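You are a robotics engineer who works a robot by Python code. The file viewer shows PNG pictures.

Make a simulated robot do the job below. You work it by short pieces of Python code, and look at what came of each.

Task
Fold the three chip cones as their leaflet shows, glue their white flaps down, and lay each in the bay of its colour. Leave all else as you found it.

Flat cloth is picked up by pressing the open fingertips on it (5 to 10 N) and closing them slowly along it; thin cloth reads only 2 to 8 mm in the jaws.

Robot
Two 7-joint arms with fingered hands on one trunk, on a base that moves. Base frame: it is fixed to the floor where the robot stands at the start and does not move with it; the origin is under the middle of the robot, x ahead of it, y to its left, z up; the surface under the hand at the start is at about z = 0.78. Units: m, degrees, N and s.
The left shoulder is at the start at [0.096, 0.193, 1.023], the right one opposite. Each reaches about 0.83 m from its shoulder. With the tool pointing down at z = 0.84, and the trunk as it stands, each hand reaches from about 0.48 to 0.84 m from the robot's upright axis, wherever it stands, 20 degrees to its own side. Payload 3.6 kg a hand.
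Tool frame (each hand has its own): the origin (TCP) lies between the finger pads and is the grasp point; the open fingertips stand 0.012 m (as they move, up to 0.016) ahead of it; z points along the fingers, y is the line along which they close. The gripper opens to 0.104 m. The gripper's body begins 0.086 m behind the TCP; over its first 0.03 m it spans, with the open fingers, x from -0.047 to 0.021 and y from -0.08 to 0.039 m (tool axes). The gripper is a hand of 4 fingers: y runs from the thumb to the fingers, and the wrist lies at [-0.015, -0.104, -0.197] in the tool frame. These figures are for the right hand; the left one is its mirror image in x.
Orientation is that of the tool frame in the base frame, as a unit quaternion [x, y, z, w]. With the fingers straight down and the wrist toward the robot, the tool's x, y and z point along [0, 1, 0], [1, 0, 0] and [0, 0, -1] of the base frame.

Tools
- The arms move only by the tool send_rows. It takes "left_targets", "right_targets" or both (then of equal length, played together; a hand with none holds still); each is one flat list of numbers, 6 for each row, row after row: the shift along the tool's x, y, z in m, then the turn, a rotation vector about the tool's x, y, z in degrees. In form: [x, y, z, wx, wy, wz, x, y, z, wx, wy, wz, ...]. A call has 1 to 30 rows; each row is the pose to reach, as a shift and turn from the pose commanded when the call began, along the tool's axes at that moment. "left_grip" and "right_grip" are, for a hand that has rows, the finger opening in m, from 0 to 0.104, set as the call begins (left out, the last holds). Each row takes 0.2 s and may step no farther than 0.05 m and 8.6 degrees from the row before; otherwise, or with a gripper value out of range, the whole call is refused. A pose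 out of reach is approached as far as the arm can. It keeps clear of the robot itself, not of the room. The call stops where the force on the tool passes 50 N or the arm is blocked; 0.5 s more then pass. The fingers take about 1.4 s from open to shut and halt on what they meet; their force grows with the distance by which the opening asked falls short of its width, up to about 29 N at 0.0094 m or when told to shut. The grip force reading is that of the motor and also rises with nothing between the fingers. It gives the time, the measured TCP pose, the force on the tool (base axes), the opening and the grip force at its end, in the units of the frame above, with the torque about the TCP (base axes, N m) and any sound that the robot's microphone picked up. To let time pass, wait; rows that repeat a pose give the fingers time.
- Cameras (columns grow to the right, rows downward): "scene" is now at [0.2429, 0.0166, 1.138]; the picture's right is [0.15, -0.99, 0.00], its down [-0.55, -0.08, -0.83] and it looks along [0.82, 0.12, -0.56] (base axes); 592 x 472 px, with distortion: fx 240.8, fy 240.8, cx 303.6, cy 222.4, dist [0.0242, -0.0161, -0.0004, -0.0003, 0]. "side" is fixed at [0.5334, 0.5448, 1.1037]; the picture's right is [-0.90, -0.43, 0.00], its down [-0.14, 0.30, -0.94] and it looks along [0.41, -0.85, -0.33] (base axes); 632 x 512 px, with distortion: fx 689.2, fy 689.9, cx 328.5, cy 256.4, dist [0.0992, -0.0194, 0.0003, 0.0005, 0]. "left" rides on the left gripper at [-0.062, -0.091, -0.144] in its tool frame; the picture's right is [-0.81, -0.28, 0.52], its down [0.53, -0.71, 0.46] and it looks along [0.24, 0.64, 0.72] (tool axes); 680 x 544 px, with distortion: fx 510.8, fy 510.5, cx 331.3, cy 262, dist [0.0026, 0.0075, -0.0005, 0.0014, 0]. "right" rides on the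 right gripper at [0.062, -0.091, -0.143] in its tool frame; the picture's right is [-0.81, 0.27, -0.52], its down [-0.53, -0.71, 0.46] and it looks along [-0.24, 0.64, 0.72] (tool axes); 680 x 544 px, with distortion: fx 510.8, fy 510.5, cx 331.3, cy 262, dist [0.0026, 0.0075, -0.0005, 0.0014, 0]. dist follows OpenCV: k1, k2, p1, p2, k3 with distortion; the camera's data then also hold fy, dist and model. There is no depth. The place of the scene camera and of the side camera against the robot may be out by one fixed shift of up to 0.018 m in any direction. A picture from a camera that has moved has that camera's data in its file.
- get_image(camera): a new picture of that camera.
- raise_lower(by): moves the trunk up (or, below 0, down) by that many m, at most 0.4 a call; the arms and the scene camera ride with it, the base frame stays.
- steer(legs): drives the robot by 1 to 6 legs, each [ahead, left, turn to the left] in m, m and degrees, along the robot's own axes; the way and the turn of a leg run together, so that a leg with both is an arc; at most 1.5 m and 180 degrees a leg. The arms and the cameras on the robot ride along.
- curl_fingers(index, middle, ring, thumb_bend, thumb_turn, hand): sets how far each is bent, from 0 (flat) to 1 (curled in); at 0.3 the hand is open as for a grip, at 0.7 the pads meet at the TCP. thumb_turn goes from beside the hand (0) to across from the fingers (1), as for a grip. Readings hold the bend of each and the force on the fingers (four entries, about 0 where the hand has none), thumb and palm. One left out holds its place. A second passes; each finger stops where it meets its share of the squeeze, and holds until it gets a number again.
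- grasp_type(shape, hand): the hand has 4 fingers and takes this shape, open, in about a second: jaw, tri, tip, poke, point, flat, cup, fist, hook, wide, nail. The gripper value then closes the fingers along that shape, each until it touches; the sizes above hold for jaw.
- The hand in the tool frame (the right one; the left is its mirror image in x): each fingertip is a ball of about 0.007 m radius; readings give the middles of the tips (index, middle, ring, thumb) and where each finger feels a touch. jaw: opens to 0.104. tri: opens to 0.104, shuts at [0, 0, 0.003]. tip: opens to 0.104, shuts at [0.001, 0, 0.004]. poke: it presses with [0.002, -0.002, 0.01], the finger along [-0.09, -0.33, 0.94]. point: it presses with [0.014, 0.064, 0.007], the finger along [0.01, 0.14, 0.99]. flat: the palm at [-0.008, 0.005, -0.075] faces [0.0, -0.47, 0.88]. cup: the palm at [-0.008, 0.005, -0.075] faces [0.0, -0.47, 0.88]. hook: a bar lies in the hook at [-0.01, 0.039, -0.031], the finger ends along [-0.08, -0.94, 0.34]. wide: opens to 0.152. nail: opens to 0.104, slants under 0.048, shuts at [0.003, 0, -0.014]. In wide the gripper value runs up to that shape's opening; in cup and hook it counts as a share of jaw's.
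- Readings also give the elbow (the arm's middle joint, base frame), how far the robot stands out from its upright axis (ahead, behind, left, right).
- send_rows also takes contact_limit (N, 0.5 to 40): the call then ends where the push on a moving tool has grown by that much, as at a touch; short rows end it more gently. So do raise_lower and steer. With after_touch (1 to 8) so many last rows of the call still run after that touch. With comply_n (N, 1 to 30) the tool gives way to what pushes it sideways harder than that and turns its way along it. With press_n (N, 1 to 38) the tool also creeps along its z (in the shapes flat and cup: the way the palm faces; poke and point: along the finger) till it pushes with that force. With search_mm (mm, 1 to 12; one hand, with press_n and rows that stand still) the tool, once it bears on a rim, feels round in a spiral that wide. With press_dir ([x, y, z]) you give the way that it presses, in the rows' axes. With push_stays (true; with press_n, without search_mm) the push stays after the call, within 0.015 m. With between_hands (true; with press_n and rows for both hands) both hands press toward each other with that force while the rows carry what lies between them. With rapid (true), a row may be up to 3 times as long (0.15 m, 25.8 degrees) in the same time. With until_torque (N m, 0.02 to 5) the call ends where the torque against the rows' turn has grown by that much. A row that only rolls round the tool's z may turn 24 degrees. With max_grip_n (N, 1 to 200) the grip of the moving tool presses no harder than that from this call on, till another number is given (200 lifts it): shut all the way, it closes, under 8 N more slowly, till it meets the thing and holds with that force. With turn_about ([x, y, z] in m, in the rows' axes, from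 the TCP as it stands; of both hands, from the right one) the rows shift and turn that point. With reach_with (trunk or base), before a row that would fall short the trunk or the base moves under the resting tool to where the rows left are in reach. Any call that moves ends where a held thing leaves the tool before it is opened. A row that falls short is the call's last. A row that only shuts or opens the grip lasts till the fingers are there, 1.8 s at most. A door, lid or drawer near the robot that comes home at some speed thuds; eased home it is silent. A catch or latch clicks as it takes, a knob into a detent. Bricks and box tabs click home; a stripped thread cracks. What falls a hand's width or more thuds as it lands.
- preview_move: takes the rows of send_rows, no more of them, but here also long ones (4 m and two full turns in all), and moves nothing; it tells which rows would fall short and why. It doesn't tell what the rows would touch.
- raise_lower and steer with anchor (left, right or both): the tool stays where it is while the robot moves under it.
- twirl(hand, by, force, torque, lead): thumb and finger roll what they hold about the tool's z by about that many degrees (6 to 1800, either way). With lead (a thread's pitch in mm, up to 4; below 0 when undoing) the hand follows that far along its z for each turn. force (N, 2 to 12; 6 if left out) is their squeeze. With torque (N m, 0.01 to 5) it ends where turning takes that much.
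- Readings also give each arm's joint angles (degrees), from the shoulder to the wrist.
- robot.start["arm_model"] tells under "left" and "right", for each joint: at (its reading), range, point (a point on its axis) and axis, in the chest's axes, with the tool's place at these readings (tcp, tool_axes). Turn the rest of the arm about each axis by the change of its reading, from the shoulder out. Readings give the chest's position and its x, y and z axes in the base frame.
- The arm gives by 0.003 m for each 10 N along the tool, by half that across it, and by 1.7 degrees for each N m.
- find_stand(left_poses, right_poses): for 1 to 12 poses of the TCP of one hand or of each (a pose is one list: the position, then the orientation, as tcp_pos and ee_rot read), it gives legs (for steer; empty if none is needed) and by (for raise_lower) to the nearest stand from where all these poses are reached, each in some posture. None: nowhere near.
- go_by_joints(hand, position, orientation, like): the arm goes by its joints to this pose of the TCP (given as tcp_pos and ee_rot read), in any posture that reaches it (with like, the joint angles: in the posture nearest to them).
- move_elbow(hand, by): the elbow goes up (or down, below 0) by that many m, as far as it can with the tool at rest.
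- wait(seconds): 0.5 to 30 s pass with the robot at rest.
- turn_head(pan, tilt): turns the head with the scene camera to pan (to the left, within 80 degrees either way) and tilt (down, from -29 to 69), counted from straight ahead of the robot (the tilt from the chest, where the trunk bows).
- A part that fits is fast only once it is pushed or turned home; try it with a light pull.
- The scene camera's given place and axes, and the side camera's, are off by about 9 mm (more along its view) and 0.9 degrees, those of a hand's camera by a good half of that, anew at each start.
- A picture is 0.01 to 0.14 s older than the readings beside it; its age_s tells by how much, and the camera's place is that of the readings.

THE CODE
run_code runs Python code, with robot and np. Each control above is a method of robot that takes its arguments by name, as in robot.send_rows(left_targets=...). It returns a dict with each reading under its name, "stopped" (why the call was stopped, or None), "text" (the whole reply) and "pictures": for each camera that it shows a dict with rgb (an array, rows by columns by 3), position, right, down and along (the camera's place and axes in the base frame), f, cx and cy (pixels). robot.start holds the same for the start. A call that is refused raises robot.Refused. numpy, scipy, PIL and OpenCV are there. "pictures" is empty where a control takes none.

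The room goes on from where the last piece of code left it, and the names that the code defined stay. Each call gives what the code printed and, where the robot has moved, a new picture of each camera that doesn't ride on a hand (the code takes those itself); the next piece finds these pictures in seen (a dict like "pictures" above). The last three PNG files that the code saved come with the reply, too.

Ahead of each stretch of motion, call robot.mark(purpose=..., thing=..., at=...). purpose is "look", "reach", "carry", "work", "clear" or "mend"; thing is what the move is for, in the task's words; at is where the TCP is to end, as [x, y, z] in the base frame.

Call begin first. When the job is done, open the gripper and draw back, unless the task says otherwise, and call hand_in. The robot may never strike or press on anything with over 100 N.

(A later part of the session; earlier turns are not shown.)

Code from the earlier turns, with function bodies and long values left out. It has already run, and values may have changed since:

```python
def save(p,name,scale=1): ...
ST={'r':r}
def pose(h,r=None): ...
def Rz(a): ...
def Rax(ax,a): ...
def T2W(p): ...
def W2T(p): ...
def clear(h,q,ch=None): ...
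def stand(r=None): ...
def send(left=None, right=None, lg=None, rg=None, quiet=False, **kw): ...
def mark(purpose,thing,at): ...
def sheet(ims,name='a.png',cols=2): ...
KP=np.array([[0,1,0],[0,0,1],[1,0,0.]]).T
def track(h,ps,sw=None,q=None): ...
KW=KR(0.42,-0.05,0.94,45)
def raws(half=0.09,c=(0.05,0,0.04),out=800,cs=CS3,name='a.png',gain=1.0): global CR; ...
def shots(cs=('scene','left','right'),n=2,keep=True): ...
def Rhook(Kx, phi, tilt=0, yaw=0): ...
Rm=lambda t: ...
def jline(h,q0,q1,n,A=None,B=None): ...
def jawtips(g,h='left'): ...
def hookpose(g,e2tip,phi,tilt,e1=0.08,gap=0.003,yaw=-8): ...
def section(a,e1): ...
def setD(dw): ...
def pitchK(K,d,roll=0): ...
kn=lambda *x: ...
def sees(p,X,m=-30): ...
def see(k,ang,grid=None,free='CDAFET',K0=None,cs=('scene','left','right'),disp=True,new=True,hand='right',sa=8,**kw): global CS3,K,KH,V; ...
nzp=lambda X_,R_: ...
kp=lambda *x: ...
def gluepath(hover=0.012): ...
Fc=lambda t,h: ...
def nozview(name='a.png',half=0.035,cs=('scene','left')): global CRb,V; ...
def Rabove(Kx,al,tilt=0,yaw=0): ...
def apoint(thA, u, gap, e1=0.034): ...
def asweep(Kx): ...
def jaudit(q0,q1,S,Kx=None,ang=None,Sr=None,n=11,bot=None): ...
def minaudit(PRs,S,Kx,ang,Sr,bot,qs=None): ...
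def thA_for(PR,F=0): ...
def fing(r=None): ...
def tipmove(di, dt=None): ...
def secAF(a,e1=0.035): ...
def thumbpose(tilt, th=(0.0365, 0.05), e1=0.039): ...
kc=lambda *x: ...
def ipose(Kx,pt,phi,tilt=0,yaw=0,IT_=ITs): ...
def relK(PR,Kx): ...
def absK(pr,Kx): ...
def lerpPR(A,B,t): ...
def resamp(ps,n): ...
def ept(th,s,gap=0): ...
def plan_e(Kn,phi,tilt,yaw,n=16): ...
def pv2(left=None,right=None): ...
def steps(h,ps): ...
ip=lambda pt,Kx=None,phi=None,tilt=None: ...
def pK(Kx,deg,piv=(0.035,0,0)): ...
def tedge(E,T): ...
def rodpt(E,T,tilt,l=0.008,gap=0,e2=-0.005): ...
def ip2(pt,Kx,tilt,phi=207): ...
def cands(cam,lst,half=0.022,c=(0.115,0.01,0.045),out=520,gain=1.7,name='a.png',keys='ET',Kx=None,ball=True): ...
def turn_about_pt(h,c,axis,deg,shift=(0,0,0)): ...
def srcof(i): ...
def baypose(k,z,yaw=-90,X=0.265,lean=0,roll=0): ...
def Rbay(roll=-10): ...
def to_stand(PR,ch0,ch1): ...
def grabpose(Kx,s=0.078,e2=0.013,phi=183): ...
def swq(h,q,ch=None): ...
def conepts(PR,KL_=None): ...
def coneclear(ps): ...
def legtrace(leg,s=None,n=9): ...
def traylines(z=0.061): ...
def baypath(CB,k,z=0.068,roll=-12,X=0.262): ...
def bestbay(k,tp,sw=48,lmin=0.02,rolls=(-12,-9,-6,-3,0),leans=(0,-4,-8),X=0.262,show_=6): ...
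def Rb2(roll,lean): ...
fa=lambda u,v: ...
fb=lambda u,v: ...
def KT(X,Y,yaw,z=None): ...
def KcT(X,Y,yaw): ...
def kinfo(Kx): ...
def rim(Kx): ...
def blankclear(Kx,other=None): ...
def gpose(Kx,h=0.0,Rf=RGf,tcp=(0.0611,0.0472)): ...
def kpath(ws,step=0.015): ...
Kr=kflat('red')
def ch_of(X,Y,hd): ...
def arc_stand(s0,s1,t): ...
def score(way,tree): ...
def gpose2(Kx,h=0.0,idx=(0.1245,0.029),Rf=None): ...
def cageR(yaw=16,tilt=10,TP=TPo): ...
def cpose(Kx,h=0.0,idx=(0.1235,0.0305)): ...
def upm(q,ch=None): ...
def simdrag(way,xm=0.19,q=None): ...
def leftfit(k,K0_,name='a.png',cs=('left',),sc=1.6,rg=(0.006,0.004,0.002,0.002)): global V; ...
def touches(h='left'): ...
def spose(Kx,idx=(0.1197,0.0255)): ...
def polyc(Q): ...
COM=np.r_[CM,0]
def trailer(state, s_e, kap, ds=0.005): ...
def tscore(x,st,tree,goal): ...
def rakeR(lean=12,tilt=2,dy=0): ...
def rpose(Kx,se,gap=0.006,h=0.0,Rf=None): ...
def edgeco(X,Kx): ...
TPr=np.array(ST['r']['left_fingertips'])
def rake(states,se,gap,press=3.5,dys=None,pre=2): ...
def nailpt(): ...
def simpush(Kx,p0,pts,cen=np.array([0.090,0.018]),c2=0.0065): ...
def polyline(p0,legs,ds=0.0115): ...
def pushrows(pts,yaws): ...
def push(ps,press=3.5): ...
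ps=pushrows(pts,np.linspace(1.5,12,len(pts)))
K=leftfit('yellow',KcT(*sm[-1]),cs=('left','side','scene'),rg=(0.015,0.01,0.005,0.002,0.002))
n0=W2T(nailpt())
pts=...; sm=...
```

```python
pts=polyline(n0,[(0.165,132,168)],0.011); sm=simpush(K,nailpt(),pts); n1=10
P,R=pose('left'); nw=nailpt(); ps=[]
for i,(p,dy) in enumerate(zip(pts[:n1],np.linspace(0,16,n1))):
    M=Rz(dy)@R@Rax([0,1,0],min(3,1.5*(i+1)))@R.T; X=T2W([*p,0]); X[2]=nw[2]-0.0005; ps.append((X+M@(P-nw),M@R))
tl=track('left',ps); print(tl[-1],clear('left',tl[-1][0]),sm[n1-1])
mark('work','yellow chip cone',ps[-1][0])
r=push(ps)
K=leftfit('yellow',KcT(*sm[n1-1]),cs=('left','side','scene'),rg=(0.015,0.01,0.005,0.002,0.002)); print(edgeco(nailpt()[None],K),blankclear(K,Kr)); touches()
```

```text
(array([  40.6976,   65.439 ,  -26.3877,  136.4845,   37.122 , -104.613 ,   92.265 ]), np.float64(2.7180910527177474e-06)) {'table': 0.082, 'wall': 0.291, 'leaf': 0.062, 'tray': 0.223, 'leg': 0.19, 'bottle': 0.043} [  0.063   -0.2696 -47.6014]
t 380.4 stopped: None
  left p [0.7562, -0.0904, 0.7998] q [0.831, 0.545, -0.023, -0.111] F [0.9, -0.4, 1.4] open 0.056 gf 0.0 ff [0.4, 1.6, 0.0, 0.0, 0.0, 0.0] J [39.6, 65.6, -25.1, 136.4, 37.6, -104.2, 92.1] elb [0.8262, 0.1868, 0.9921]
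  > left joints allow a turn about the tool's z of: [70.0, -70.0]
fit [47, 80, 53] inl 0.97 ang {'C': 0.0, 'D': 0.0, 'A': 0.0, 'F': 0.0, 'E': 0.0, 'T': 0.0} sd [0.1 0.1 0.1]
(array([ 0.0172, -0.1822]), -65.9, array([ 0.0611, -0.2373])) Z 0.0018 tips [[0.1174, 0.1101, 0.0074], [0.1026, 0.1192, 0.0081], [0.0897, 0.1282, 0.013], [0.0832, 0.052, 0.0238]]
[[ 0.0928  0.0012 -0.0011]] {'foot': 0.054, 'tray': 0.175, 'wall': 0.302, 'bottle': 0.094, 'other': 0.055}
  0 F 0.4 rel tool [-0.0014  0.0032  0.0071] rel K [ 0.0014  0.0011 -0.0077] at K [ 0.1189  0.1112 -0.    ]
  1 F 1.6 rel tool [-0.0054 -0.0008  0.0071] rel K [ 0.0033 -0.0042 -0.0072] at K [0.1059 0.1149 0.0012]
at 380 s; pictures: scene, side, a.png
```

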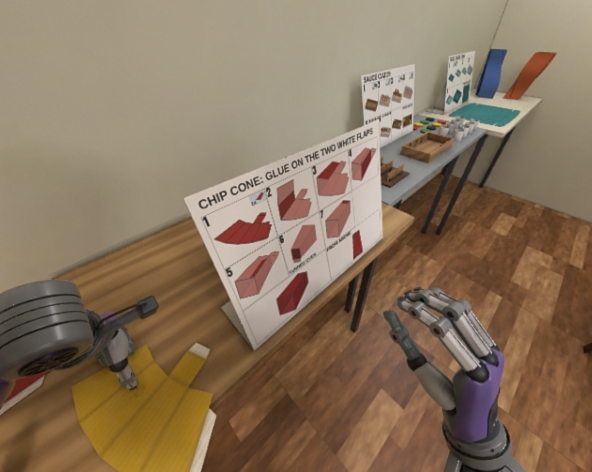

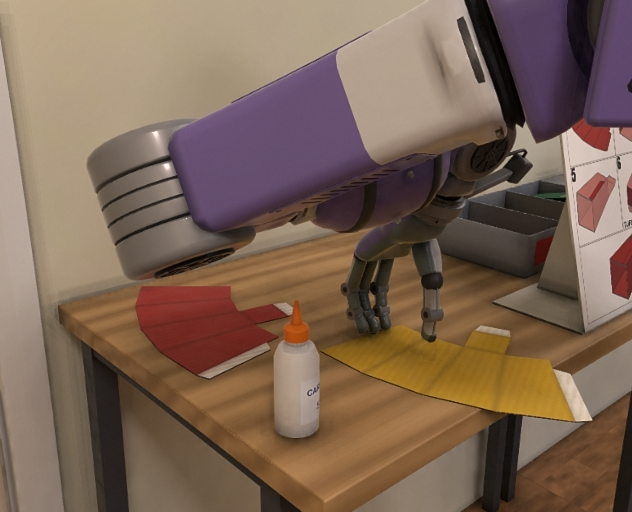

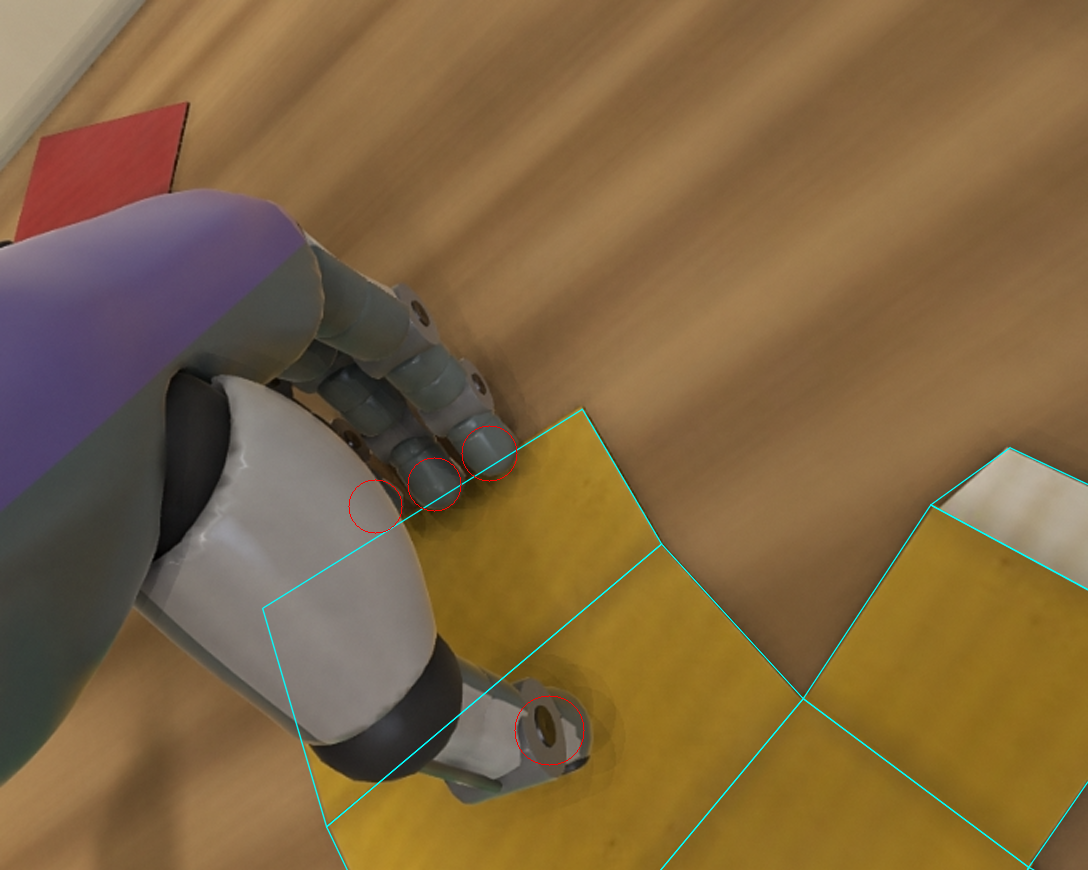

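```python
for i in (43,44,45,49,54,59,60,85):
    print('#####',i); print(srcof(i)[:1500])
print(W2T(KW[0]),kinfo(KW), KP)
```

```text
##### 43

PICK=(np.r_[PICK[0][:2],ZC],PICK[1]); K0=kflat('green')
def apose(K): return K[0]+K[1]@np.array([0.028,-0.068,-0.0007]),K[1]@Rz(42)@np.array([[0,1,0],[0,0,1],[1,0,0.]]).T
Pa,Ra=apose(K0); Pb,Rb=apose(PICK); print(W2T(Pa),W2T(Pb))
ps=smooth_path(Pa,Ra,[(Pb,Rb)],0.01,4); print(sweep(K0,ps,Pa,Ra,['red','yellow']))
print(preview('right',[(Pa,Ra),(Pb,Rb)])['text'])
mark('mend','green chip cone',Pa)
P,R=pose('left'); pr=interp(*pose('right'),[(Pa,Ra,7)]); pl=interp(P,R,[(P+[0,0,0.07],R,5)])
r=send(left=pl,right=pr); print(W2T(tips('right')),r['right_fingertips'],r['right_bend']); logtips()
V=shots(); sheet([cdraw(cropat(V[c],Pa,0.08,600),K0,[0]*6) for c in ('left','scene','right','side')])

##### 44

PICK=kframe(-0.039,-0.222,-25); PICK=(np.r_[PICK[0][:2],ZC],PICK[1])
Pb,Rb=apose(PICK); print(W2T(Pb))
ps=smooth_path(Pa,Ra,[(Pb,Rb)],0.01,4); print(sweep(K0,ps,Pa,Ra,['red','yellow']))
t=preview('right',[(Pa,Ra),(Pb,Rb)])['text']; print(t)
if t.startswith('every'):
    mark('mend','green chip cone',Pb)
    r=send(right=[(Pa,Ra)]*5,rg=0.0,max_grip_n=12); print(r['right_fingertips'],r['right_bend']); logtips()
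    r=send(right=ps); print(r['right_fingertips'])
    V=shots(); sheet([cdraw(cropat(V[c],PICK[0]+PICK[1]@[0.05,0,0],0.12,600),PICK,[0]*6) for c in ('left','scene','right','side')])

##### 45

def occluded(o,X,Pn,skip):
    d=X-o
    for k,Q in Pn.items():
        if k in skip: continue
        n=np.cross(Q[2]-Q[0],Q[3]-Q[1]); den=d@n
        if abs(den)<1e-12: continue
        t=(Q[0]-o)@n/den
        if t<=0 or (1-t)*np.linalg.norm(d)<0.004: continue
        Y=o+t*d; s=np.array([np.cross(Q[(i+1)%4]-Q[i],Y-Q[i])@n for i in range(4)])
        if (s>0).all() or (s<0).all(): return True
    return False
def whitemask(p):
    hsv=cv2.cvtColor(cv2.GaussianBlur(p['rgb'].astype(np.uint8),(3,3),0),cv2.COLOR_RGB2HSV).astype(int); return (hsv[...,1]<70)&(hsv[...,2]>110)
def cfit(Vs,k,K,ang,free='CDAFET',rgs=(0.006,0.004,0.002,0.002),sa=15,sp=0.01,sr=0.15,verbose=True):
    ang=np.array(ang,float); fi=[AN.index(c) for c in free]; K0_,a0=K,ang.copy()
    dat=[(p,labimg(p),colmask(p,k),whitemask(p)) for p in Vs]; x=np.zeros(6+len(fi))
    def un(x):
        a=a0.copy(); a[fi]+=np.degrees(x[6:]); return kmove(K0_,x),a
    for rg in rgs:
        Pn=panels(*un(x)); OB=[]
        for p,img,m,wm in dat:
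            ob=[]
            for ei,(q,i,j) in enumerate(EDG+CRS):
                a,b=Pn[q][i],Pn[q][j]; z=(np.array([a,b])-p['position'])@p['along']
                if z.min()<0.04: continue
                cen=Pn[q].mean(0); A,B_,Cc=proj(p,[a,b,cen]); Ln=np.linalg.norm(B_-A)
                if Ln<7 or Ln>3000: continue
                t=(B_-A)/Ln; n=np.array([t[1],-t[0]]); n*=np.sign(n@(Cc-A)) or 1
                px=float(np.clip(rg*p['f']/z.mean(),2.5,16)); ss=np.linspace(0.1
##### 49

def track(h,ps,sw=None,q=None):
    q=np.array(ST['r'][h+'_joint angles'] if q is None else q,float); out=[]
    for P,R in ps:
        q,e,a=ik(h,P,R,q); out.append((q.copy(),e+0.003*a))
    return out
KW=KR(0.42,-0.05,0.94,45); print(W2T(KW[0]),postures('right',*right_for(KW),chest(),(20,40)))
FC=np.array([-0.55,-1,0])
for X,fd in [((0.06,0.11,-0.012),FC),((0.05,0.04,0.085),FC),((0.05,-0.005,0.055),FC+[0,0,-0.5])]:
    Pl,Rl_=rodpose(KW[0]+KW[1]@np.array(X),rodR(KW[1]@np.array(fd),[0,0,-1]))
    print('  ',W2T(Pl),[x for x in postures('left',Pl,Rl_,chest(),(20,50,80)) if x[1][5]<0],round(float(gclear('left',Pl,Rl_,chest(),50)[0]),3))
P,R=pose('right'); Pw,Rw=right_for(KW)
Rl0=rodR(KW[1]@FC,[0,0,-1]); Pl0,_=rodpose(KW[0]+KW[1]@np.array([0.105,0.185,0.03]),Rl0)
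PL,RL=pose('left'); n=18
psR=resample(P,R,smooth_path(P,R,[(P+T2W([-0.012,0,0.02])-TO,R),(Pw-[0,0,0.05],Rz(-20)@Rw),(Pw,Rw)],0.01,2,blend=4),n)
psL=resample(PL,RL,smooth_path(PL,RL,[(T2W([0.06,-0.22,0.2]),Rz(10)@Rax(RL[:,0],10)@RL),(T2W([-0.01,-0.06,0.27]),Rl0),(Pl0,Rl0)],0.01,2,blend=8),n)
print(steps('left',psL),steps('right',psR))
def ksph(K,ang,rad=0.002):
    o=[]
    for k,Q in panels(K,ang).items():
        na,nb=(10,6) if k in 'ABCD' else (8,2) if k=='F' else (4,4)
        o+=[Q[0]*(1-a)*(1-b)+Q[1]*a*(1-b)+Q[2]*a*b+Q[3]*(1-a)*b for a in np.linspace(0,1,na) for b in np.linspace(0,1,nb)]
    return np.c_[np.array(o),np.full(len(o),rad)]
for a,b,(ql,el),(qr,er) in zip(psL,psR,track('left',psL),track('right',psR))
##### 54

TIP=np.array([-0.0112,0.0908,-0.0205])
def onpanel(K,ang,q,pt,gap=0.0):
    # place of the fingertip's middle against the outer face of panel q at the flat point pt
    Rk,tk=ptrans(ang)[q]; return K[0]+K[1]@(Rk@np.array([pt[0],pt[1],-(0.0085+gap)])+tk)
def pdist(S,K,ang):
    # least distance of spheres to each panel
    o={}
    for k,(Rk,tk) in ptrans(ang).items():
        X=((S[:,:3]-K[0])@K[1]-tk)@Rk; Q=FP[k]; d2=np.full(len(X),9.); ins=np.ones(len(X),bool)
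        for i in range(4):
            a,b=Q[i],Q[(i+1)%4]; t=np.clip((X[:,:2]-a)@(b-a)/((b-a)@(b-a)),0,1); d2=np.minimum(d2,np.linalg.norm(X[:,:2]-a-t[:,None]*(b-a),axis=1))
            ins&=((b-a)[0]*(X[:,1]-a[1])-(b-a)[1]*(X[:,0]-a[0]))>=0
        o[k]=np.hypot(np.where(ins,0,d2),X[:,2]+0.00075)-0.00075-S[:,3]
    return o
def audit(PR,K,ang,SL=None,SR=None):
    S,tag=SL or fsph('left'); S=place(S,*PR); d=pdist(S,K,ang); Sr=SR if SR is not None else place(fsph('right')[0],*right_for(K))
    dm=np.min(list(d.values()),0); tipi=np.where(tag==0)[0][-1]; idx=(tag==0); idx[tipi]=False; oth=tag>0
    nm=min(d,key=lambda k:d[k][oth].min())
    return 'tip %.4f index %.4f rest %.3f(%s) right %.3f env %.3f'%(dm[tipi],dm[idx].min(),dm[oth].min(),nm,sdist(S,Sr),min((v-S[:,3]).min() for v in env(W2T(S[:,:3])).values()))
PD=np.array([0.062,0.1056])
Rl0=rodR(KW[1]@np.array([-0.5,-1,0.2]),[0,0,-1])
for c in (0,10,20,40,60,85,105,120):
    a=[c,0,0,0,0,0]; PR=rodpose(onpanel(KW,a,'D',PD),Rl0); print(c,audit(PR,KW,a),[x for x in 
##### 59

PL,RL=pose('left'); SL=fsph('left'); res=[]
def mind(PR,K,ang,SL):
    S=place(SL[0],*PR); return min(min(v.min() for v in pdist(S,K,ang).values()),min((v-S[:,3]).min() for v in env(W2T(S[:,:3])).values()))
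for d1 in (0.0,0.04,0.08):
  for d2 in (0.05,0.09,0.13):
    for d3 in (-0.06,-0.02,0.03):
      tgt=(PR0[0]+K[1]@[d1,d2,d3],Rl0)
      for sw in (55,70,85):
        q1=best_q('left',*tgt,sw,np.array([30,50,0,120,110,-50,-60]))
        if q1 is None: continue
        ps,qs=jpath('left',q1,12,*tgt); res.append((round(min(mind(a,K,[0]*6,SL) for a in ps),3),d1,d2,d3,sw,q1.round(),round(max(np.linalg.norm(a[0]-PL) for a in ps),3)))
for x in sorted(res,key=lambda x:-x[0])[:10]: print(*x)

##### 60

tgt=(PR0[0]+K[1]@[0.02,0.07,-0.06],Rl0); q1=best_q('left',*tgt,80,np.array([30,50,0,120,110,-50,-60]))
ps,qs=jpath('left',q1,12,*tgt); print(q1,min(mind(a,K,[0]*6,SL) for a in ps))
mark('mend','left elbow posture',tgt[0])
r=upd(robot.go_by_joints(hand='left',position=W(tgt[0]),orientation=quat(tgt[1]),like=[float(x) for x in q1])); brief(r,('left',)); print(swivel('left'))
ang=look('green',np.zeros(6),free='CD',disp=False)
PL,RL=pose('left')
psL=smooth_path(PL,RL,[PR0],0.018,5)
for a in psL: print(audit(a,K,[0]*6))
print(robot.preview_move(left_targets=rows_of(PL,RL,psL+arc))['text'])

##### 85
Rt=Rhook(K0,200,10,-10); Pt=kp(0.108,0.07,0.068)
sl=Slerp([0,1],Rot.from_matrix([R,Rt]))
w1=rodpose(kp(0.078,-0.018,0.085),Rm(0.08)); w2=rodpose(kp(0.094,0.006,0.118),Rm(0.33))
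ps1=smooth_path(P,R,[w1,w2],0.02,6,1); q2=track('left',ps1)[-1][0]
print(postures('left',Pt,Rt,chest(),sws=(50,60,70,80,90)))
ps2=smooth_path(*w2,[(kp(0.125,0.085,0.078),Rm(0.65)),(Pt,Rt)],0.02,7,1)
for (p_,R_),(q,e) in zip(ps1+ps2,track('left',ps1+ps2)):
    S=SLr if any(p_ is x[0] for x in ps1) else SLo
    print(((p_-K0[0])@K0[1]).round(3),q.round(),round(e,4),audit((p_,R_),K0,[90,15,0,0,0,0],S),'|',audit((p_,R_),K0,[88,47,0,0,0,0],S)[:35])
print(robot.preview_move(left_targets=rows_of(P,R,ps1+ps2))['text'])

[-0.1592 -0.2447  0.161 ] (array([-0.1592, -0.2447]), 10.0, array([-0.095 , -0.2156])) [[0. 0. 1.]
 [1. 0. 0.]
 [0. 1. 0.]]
at 380 s; pictures: none, as the robot has not moved
```

```python
import inspect
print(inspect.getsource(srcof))
import re
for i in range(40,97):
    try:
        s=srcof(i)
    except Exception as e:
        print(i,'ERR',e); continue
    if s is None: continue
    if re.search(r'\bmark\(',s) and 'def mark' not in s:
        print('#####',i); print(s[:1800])
```

```text
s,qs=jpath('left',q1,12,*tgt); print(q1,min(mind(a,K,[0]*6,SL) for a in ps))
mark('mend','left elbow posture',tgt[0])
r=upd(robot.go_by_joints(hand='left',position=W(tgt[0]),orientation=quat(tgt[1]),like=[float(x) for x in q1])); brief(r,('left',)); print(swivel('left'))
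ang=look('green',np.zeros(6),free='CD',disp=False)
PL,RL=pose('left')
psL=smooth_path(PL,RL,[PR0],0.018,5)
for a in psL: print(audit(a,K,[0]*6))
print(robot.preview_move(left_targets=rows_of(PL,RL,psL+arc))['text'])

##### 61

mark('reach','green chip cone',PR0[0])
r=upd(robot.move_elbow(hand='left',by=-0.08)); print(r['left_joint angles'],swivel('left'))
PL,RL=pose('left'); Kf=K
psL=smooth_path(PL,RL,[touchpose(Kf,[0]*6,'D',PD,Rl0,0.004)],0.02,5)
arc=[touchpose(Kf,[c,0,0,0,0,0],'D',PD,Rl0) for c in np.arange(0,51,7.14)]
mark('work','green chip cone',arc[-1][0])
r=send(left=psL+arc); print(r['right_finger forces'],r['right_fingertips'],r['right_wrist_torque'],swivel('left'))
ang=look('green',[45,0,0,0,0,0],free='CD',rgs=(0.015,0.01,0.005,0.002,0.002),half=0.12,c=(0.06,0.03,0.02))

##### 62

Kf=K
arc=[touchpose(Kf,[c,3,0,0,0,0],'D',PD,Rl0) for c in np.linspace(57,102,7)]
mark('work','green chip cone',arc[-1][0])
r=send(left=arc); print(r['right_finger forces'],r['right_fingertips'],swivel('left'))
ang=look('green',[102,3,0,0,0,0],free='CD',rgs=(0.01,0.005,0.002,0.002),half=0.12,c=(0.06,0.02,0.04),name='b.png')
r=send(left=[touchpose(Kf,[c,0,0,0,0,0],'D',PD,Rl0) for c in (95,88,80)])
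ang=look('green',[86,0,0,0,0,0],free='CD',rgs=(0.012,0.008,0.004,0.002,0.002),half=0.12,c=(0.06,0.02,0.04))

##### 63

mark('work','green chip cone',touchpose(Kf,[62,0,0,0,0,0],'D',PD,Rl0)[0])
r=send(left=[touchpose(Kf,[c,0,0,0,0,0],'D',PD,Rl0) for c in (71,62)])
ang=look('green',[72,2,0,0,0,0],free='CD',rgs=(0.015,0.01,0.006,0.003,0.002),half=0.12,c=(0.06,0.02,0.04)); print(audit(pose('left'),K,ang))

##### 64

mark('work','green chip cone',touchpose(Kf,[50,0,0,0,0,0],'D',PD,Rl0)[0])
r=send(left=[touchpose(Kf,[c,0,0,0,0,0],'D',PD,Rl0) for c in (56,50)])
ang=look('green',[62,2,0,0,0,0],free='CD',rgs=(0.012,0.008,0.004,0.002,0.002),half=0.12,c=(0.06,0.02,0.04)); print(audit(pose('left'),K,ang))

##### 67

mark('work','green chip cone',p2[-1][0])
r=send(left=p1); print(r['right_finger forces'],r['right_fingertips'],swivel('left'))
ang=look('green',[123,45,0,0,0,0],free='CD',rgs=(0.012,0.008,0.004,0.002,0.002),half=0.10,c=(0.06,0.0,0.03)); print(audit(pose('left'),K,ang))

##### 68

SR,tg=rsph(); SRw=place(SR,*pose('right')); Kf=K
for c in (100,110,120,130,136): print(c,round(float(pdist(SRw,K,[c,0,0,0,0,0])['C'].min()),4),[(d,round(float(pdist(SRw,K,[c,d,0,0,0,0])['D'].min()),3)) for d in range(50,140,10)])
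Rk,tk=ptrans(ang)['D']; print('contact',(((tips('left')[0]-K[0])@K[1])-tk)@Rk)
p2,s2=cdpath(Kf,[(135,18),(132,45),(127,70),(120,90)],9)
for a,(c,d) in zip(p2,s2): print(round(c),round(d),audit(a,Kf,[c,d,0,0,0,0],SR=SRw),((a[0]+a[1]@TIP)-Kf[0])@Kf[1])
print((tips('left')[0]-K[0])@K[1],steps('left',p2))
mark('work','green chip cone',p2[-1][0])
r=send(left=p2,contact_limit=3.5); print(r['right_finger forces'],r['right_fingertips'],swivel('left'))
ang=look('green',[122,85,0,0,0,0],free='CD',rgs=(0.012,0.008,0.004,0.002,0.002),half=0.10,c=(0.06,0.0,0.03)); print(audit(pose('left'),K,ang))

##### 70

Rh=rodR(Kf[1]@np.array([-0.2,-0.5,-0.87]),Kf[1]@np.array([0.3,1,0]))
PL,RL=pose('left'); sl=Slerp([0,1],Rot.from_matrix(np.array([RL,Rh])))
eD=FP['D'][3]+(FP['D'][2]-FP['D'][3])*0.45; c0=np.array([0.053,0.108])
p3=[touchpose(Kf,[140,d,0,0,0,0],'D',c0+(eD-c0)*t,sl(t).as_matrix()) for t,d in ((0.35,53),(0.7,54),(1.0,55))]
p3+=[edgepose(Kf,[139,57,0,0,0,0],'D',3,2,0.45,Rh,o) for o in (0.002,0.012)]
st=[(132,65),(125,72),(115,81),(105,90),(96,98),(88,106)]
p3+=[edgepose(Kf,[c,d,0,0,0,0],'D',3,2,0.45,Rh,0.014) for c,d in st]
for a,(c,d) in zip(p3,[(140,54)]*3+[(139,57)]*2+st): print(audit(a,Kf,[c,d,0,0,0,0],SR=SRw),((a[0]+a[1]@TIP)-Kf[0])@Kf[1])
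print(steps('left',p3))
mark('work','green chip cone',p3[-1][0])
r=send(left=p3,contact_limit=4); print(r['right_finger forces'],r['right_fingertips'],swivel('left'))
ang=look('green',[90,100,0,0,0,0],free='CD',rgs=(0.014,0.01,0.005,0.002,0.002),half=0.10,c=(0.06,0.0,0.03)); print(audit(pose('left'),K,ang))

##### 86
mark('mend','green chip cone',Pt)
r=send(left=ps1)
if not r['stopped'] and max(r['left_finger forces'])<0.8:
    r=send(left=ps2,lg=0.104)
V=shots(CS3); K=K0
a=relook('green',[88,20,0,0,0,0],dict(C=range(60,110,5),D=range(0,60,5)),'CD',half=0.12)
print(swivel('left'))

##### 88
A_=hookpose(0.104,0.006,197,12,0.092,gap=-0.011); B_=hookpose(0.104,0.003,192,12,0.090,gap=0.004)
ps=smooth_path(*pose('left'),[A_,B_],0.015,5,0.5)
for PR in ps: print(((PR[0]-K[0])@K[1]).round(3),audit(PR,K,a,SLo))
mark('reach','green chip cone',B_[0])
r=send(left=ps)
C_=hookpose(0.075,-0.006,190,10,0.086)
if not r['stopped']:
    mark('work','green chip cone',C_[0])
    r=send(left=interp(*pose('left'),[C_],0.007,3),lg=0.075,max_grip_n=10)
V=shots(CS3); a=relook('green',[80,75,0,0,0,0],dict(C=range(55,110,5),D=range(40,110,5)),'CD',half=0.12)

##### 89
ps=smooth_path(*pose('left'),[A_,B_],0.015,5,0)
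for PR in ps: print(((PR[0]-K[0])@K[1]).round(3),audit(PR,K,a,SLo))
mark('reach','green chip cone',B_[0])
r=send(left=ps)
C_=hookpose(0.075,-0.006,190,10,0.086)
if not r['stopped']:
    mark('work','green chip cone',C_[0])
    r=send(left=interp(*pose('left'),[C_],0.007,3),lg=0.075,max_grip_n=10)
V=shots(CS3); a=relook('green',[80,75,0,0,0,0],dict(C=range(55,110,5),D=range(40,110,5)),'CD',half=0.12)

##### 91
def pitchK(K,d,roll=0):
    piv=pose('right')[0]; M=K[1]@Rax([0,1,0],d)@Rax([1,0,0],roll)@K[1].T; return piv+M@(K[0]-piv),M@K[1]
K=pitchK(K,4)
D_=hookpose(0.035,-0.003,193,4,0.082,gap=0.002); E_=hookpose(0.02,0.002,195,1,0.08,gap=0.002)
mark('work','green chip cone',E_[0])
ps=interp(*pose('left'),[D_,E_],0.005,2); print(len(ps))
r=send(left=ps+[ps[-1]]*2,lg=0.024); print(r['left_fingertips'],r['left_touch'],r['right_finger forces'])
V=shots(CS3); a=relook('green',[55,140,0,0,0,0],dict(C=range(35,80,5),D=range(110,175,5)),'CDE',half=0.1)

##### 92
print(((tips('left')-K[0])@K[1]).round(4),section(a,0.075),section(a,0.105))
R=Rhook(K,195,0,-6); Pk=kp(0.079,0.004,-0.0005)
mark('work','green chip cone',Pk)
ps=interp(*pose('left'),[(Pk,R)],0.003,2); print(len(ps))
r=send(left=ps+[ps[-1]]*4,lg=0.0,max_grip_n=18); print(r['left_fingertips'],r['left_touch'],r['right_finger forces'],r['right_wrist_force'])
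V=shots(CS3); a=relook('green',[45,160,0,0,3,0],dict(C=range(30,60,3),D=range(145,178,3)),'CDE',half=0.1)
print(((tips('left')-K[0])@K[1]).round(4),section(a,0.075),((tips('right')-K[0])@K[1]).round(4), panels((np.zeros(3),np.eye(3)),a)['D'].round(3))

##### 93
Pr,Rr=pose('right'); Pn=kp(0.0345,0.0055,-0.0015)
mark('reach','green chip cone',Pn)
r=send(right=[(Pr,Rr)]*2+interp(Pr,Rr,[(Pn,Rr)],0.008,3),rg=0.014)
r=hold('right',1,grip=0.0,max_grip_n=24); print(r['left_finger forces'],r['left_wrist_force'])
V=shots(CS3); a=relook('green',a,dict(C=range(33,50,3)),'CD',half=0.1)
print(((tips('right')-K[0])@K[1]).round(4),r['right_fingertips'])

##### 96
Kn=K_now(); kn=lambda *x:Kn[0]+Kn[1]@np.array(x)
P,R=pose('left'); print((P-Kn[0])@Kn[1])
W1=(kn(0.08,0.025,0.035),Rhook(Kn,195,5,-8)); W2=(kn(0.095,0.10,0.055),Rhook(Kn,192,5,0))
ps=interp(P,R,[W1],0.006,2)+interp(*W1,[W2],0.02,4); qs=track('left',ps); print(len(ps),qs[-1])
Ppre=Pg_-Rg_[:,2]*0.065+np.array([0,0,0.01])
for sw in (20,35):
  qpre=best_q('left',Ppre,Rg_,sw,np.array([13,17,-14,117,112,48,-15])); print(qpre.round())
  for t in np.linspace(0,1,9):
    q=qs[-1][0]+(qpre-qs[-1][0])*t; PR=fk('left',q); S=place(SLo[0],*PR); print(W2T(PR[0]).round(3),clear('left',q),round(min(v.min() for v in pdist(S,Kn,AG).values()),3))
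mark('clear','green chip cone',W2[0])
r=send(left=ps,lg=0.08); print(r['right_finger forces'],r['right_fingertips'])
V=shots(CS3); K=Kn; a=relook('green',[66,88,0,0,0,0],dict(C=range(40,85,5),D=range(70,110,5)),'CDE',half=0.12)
at 380 s; pictures: none, as the robot has not moved
```

```python
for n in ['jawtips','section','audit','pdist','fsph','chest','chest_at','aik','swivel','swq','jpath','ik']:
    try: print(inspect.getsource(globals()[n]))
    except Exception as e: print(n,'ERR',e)
V=shots(('scene','side','left'))
sheet([V['scene']['rgb'],V['side']['rgb'],V['left']['rgb']],'a.png',2)
print(kinfo(K), stand(), ST['r']['left_joint angles'], ST['r']['right_joint angles'])
print({k:v for k,v in ST['r'].items() if k not in('pictures','text')})
```

```text
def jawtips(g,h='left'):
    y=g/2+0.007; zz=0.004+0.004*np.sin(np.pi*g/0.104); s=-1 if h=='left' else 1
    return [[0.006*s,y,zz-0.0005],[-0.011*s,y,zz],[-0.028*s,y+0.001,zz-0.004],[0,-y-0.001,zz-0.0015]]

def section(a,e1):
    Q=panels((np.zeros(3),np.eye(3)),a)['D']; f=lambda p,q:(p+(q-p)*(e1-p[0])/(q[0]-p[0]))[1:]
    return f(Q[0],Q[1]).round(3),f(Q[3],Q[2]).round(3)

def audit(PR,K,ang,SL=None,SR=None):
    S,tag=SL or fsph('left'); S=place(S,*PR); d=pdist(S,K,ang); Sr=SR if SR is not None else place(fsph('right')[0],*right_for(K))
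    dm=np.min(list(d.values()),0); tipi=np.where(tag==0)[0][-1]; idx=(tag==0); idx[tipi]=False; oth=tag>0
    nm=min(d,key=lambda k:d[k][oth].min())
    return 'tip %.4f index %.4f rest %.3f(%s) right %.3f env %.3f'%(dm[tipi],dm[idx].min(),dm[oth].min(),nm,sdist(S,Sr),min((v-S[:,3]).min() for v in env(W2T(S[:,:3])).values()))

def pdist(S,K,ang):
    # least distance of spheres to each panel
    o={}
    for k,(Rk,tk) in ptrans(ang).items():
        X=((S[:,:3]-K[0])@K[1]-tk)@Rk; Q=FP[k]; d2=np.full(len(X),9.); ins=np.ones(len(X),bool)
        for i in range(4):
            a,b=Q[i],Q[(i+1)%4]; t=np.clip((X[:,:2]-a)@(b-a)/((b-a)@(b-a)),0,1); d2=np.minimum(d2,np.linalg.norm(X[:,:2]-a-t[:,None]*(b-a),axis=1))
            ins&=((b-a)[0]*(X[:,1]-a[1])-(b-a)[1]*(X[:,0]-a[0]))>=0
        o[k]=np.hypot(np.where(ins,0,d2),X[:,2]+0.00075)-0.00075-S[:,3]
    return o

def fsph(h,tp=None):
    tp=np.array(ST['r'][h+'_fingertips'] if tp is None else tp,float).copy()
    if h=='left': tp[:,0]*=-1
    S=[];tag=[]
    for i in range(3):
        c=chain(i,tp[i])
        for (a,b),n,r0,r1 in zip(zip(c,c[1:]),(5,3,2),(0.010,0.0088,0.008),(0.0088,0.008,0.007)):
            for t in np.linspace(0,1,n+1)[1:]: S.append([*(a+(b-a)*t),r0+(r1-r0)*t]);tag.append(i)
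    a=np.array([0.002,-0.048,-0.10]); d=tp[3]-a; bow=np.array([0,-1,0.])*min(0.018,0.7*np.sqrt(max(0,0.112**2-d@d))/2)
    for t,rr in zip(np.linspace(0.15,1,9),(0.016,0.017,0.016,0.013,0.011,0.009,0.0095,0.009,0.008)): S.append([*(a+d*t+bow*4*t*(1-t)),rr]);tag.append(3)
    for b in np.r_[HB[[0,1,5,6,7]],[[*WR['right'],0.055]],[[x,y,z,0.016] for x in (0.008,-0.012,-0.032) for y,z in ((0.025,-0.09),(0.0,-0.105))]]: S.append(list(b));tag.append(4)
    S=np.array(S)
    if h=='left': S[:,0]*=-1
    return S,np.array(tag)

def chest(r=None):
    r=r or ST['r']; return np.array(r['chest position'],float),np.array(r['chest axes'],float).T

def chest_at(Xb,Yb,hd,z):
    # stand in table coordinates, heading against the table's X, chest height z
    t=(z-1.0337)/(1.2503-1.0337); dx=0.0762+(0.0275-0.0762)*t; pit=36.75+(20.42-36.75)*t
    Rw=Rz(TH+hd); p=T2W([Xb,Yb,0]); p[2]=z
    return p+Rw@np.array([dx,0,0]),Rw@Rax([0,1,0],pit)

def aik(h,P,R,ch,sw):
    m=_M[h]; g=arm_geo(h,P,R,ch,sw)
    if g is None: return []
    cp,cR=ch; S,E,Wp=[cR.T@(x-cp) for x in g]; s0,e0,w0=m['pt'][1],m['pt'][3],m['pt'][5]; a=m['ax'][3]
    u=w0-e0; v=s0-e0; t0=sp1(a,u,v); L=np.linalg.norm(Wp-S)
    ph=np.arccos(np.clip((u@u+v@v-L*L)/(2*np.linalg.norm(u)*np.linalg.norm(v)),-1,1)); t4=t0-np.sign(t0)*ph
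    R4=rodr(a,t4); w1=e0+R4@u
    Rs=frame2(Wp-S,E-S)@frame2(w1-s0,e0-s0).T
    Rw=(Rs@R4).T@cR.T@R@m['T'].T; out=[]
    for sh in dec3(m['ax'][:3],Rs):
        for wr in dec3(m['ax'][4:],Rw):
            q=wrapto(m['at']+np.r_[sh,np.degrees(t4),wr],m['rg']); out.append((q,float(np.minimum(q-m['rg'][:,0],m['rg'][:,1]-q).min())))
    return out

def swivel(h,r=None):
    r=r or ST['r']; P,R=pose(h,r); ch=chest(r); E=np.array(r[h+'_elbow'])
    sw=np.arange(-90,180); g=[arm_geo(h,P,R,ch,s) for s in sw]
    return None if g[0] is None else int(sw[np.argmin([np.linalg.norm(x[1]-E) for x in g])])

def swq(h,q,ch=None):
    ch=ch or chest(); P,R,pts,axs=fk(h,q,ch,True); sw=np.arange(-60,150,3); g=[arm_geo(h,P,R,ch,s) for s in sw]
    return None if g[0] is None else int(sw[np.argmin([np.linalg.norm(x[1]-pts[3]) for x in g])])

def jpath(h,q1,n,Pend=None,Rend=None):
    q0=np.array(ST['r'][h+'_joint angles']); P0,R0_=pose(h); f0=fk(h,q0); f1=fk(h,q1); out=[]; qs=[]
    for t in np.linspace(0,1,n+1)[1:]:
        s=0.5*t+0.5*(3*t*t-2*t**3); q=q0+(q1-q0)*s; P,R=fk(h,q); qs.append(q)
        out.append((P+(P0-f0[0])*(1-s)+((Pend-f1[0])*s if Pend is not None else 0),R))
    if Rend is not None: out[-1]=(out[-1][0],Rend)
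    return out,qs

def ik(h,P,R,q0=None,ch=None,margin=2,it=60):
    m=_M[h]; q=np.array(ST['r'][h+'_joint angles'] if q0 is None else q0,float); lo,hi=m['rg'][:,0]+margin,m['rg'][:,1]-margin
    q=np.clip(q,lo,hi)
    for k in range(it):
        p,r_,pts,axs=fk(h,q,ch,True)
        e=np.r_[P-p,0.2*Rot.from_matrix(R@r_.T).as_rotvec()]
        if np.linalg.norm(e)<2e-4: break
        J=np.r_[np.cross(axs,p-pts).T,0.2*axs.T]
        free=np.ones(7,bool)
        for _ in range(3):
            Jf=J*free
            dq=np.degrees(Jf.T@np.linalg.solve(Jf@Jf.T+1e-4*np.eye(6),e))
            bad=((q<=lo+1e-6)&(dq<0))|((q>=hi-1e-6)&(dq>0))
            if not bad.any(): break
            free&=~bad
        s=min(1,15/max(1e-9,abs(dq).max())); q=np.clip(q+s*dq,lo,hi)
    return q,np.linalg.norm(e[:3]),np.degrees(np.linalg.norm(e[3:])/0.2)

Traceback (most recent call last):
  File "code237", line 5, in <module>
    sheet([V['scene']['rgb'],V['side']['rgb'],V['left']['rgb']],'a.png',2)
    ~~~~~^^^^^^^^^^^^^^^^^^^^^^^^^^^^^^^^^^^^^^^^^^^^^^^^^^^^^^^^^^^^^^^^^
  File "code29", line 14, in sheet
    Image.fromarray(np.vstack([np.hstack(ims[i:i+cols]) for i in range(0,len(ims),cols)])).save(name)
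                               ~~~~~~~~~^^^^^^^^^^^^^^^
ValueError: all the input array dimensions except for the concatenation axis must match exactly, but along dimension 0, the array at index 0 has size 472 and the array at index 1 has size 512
at 380 s; pictures: none, as the robot has not moved
```

```python
save(V['scene'],'a.png',2); save(V['side'],'b.png',1); save(V['left'],'c.png',1)
print(kinfo(K), stand(), ST['r']['left_joint angles'], ST['r']['right_joint angles'])
print({k:v for k,v in ST['r'].items() if k not in('pictures','text')})
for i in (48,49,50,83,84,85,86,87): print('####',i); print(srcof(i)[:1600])
```

```text
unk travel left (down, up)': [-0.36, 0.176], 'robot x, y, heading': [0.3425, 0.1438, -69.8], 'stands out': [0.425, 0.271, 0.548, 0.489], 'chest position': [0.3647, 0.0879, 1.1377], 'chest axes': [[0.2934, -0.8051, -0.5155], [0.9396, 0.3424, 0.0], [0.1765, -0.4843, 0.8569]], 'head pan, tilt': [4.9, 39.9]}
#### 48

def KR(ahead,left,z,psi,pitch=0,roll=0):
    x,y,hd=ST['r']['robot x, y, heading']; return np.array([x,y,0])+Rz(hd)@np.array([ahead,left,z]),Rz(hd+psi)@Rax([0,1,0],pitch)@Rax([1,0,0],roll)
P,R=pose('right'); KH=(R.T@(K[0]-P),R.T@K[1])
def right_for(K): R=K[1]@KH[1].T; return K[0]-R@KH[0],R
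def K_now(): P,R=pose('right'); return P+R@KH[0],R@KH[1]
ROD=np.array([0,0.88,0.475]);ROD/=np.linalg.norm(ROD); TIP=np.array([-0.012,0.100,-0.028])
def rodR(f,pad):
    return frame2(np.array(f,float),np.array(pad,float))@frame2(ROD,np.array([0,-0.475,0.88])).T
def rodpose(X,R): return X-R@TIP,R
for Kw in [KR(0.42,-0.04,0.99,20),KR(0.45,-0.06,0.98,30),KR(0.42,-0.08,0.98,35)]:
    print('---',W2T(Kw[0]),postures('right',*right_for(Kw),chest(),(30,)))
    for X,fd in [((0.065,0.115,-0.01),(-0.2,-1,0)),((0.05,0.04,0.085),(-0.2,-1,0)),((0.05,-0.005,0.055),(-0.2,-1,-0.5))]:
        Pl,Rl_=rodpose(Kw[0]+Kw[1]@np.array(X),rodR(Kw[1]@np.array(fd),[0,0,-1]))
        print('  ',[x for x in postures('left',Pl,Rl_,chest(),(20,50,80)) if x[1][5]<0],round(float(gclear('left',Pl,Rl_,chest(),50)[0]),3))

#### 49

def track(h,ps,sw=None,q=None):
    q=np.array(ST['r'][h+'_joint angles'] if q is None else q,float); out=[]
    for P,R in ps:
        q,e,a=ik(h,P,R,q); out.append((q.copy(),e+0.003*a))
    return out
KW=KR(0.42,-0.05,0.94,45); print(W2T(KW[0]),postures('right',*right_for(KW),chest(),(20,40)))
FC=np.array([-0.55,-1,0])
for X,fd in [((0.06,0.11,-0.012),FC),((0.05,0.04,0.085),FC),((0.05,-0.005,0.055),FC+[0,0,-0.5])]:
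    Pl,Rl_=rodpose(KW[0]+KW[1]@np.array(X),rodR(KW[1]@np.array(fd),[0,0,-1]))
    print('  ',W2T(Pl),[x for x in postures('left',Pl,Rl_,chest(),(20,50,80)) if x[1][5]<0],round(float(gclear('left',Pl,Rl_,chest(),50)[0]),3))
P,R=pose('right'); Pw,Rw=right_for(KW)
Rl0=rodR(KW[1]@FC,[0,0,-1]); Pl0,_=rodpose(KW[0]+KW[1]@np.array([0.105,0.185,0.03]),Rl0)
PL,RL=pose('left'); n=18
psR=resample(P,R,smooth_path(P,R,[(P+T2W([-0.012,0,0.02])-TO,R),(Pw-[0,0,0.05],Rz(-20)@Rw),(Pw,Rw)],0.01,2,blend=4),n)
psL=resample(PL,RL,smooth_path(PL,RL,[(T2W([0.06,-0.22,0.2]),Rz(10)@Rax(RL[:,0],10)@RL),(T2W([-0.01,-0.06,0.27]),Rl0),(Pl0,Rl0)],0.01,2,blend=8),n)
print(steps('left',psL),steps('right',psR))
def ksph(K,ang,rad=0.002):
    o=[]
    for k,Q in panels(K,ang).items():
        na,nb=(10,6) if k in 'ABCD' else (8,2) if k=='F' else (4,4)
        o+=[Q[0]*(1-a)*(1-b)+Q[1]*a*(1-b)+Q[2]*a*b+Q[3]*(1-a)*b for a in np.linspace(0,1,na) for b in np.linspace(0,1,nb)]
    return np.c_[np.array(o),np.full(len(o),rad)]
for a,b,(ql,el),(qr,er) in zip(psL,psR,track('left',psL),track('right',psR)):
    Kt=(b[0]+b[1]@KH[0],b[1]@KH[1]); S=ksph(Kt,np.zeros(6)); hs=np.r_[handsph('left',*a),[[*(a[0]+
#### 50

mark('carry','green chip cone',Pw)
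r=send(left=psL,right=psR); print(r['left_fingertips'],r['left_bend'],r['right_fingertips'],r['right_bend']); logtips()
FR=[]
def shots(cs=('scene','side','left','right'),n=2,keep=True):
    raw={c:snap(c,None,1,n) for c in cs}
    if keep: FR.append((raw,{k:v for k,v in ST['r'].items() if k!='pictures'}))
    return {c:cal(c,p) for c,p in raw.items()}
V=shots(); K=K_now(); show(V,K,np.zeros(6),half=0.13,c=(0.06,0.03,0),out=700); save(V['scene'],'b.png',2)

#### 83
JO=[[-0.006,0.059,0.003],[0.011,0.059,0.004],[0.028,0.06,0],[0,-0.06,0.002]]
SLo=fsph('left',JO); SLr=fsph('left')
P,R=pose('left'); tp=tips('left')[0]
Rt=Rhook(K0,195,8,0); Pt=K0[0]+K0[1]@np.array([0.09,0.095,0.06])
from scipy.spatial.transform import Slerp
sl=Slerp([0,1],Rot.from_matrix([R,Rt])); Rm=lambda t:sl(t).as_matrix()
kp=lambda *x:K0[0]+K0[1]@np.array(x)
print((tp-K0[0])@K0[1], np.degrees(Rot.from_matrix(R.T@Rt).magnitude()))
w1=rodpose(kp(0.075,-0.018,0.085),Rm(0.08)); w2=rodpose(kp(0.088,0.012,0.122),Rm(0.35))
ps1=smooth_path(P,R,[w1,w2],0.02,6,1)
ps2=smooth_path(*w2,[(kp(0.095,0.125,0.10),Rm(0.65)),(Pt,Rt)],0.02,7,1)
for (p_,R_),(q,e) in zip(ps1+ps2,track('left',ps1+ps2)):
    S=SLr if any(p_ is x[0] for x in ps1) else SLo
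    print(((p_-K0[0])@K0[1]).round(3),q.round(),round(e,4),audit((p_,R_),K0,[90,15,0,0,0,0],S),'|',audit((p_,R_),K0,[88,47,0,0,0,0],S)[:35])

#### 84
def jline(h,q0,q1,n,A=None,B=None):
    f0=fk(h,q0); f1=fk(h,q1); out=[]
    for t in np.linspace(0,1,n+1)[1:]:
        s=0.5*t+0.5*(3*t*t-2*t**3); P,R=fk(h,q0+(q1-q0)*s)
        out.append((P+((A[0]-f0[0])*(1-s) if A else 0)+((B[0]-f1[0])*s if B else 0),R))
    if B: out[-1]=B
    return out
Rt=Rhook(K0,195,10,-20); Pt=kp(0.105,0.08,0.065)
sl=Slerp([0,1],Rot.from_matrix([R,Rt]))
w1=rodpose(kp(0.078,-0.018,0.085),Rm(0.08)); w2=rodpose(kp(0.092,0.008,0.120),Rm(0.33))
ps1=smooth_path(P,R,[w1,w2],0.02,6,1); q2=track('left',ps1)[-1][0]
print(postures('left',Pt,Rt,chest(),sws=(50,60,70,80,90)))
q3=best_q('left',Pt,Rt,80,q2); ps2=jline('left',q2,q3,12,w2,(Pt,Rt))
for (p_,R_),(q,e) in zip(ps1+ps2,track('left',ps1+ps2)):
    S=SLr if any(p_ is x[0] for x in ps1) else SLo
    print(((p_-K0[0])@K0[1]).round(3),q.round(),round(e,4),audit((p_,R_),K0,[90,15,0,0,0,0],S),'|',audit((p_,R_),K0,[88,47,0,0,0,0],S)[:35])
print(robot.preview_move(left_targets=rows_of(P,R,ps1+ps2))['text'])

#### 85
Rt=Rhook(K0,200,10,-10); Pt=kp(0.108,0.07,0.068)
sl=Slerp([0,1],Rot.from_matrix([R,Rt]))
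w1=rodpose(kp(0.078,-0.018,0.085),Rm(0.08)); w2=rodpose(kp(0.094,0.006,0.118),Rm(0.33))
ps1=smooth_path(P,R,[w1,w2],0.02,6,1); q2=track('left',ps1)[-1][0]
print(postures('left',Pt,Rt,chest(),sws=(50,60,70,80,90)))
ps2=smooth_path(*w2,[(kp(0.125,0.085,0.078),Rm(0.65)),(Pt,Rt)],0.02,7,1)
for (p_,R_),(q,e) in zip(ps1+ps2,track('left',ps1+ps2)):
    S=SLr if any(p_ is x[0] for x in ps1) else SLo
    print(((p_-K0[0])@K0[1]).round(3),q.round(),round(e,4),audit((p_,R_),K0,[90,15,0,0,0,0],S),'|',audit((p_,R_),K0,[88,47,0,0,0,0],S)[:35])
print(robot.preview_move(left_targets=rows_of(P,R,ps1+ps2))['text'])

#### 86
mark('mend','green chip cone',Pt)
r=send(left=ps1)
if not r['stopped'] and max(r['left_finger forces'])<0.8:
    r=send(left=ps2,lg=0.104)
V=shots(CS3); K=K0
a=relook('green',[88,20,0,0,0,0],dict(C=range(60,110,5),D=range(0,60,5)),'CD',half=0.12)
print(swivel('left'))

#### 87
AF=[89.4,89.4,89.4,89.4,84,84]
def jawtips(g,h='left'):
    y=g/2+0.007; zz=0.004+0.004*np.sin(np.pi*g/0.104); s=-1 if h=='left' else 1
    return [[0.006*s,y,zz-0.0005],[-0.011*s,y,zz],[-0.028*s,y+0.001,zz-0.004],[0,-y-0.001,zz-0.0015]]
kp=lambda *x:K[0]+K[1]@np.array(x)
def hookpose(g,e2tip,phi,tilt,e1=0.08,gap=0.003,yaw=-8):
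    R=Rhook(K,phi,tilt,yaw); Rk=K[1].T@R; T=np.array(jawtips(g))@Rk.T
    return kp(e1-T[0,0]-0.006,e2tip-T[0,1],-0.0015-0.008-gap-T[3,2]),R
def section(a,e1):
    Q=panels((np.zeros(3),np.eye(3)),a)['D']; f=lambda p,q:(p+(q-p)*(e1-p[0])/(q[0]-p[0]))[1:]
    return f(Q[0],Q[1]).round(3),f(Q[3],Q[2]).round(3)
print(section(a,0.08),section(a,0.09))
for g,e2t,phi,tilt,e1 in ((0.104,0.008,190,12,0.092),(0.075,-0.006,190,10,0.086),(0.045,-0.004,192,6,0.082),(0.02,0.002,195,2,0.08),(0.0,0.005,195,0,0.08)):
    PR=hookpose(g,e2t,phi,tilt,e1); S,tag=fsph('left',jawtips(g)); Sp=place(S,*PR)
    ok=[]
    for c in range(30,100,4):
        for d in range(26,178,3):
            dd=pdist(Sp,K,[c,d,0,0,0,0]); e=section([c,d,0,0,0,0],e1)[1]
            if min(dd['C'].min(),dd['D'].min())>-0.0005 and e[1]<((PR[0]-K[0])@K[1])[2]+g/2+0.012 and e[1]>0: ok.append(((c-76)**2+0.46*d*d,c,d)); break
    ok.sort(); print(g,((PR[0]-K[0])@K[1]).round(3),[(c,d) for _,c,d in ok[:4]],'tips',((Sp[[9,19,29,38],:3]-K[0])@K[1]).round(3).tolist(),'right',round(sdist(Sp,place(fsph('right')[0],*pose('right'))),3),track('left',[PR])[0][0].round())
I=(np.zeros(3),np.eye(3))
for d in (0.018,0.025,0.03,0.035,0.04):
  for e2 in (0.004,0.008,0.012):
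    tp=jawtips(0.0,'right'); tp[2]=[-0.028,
at 380 s; pictures: a.png, b.png, c.png
```

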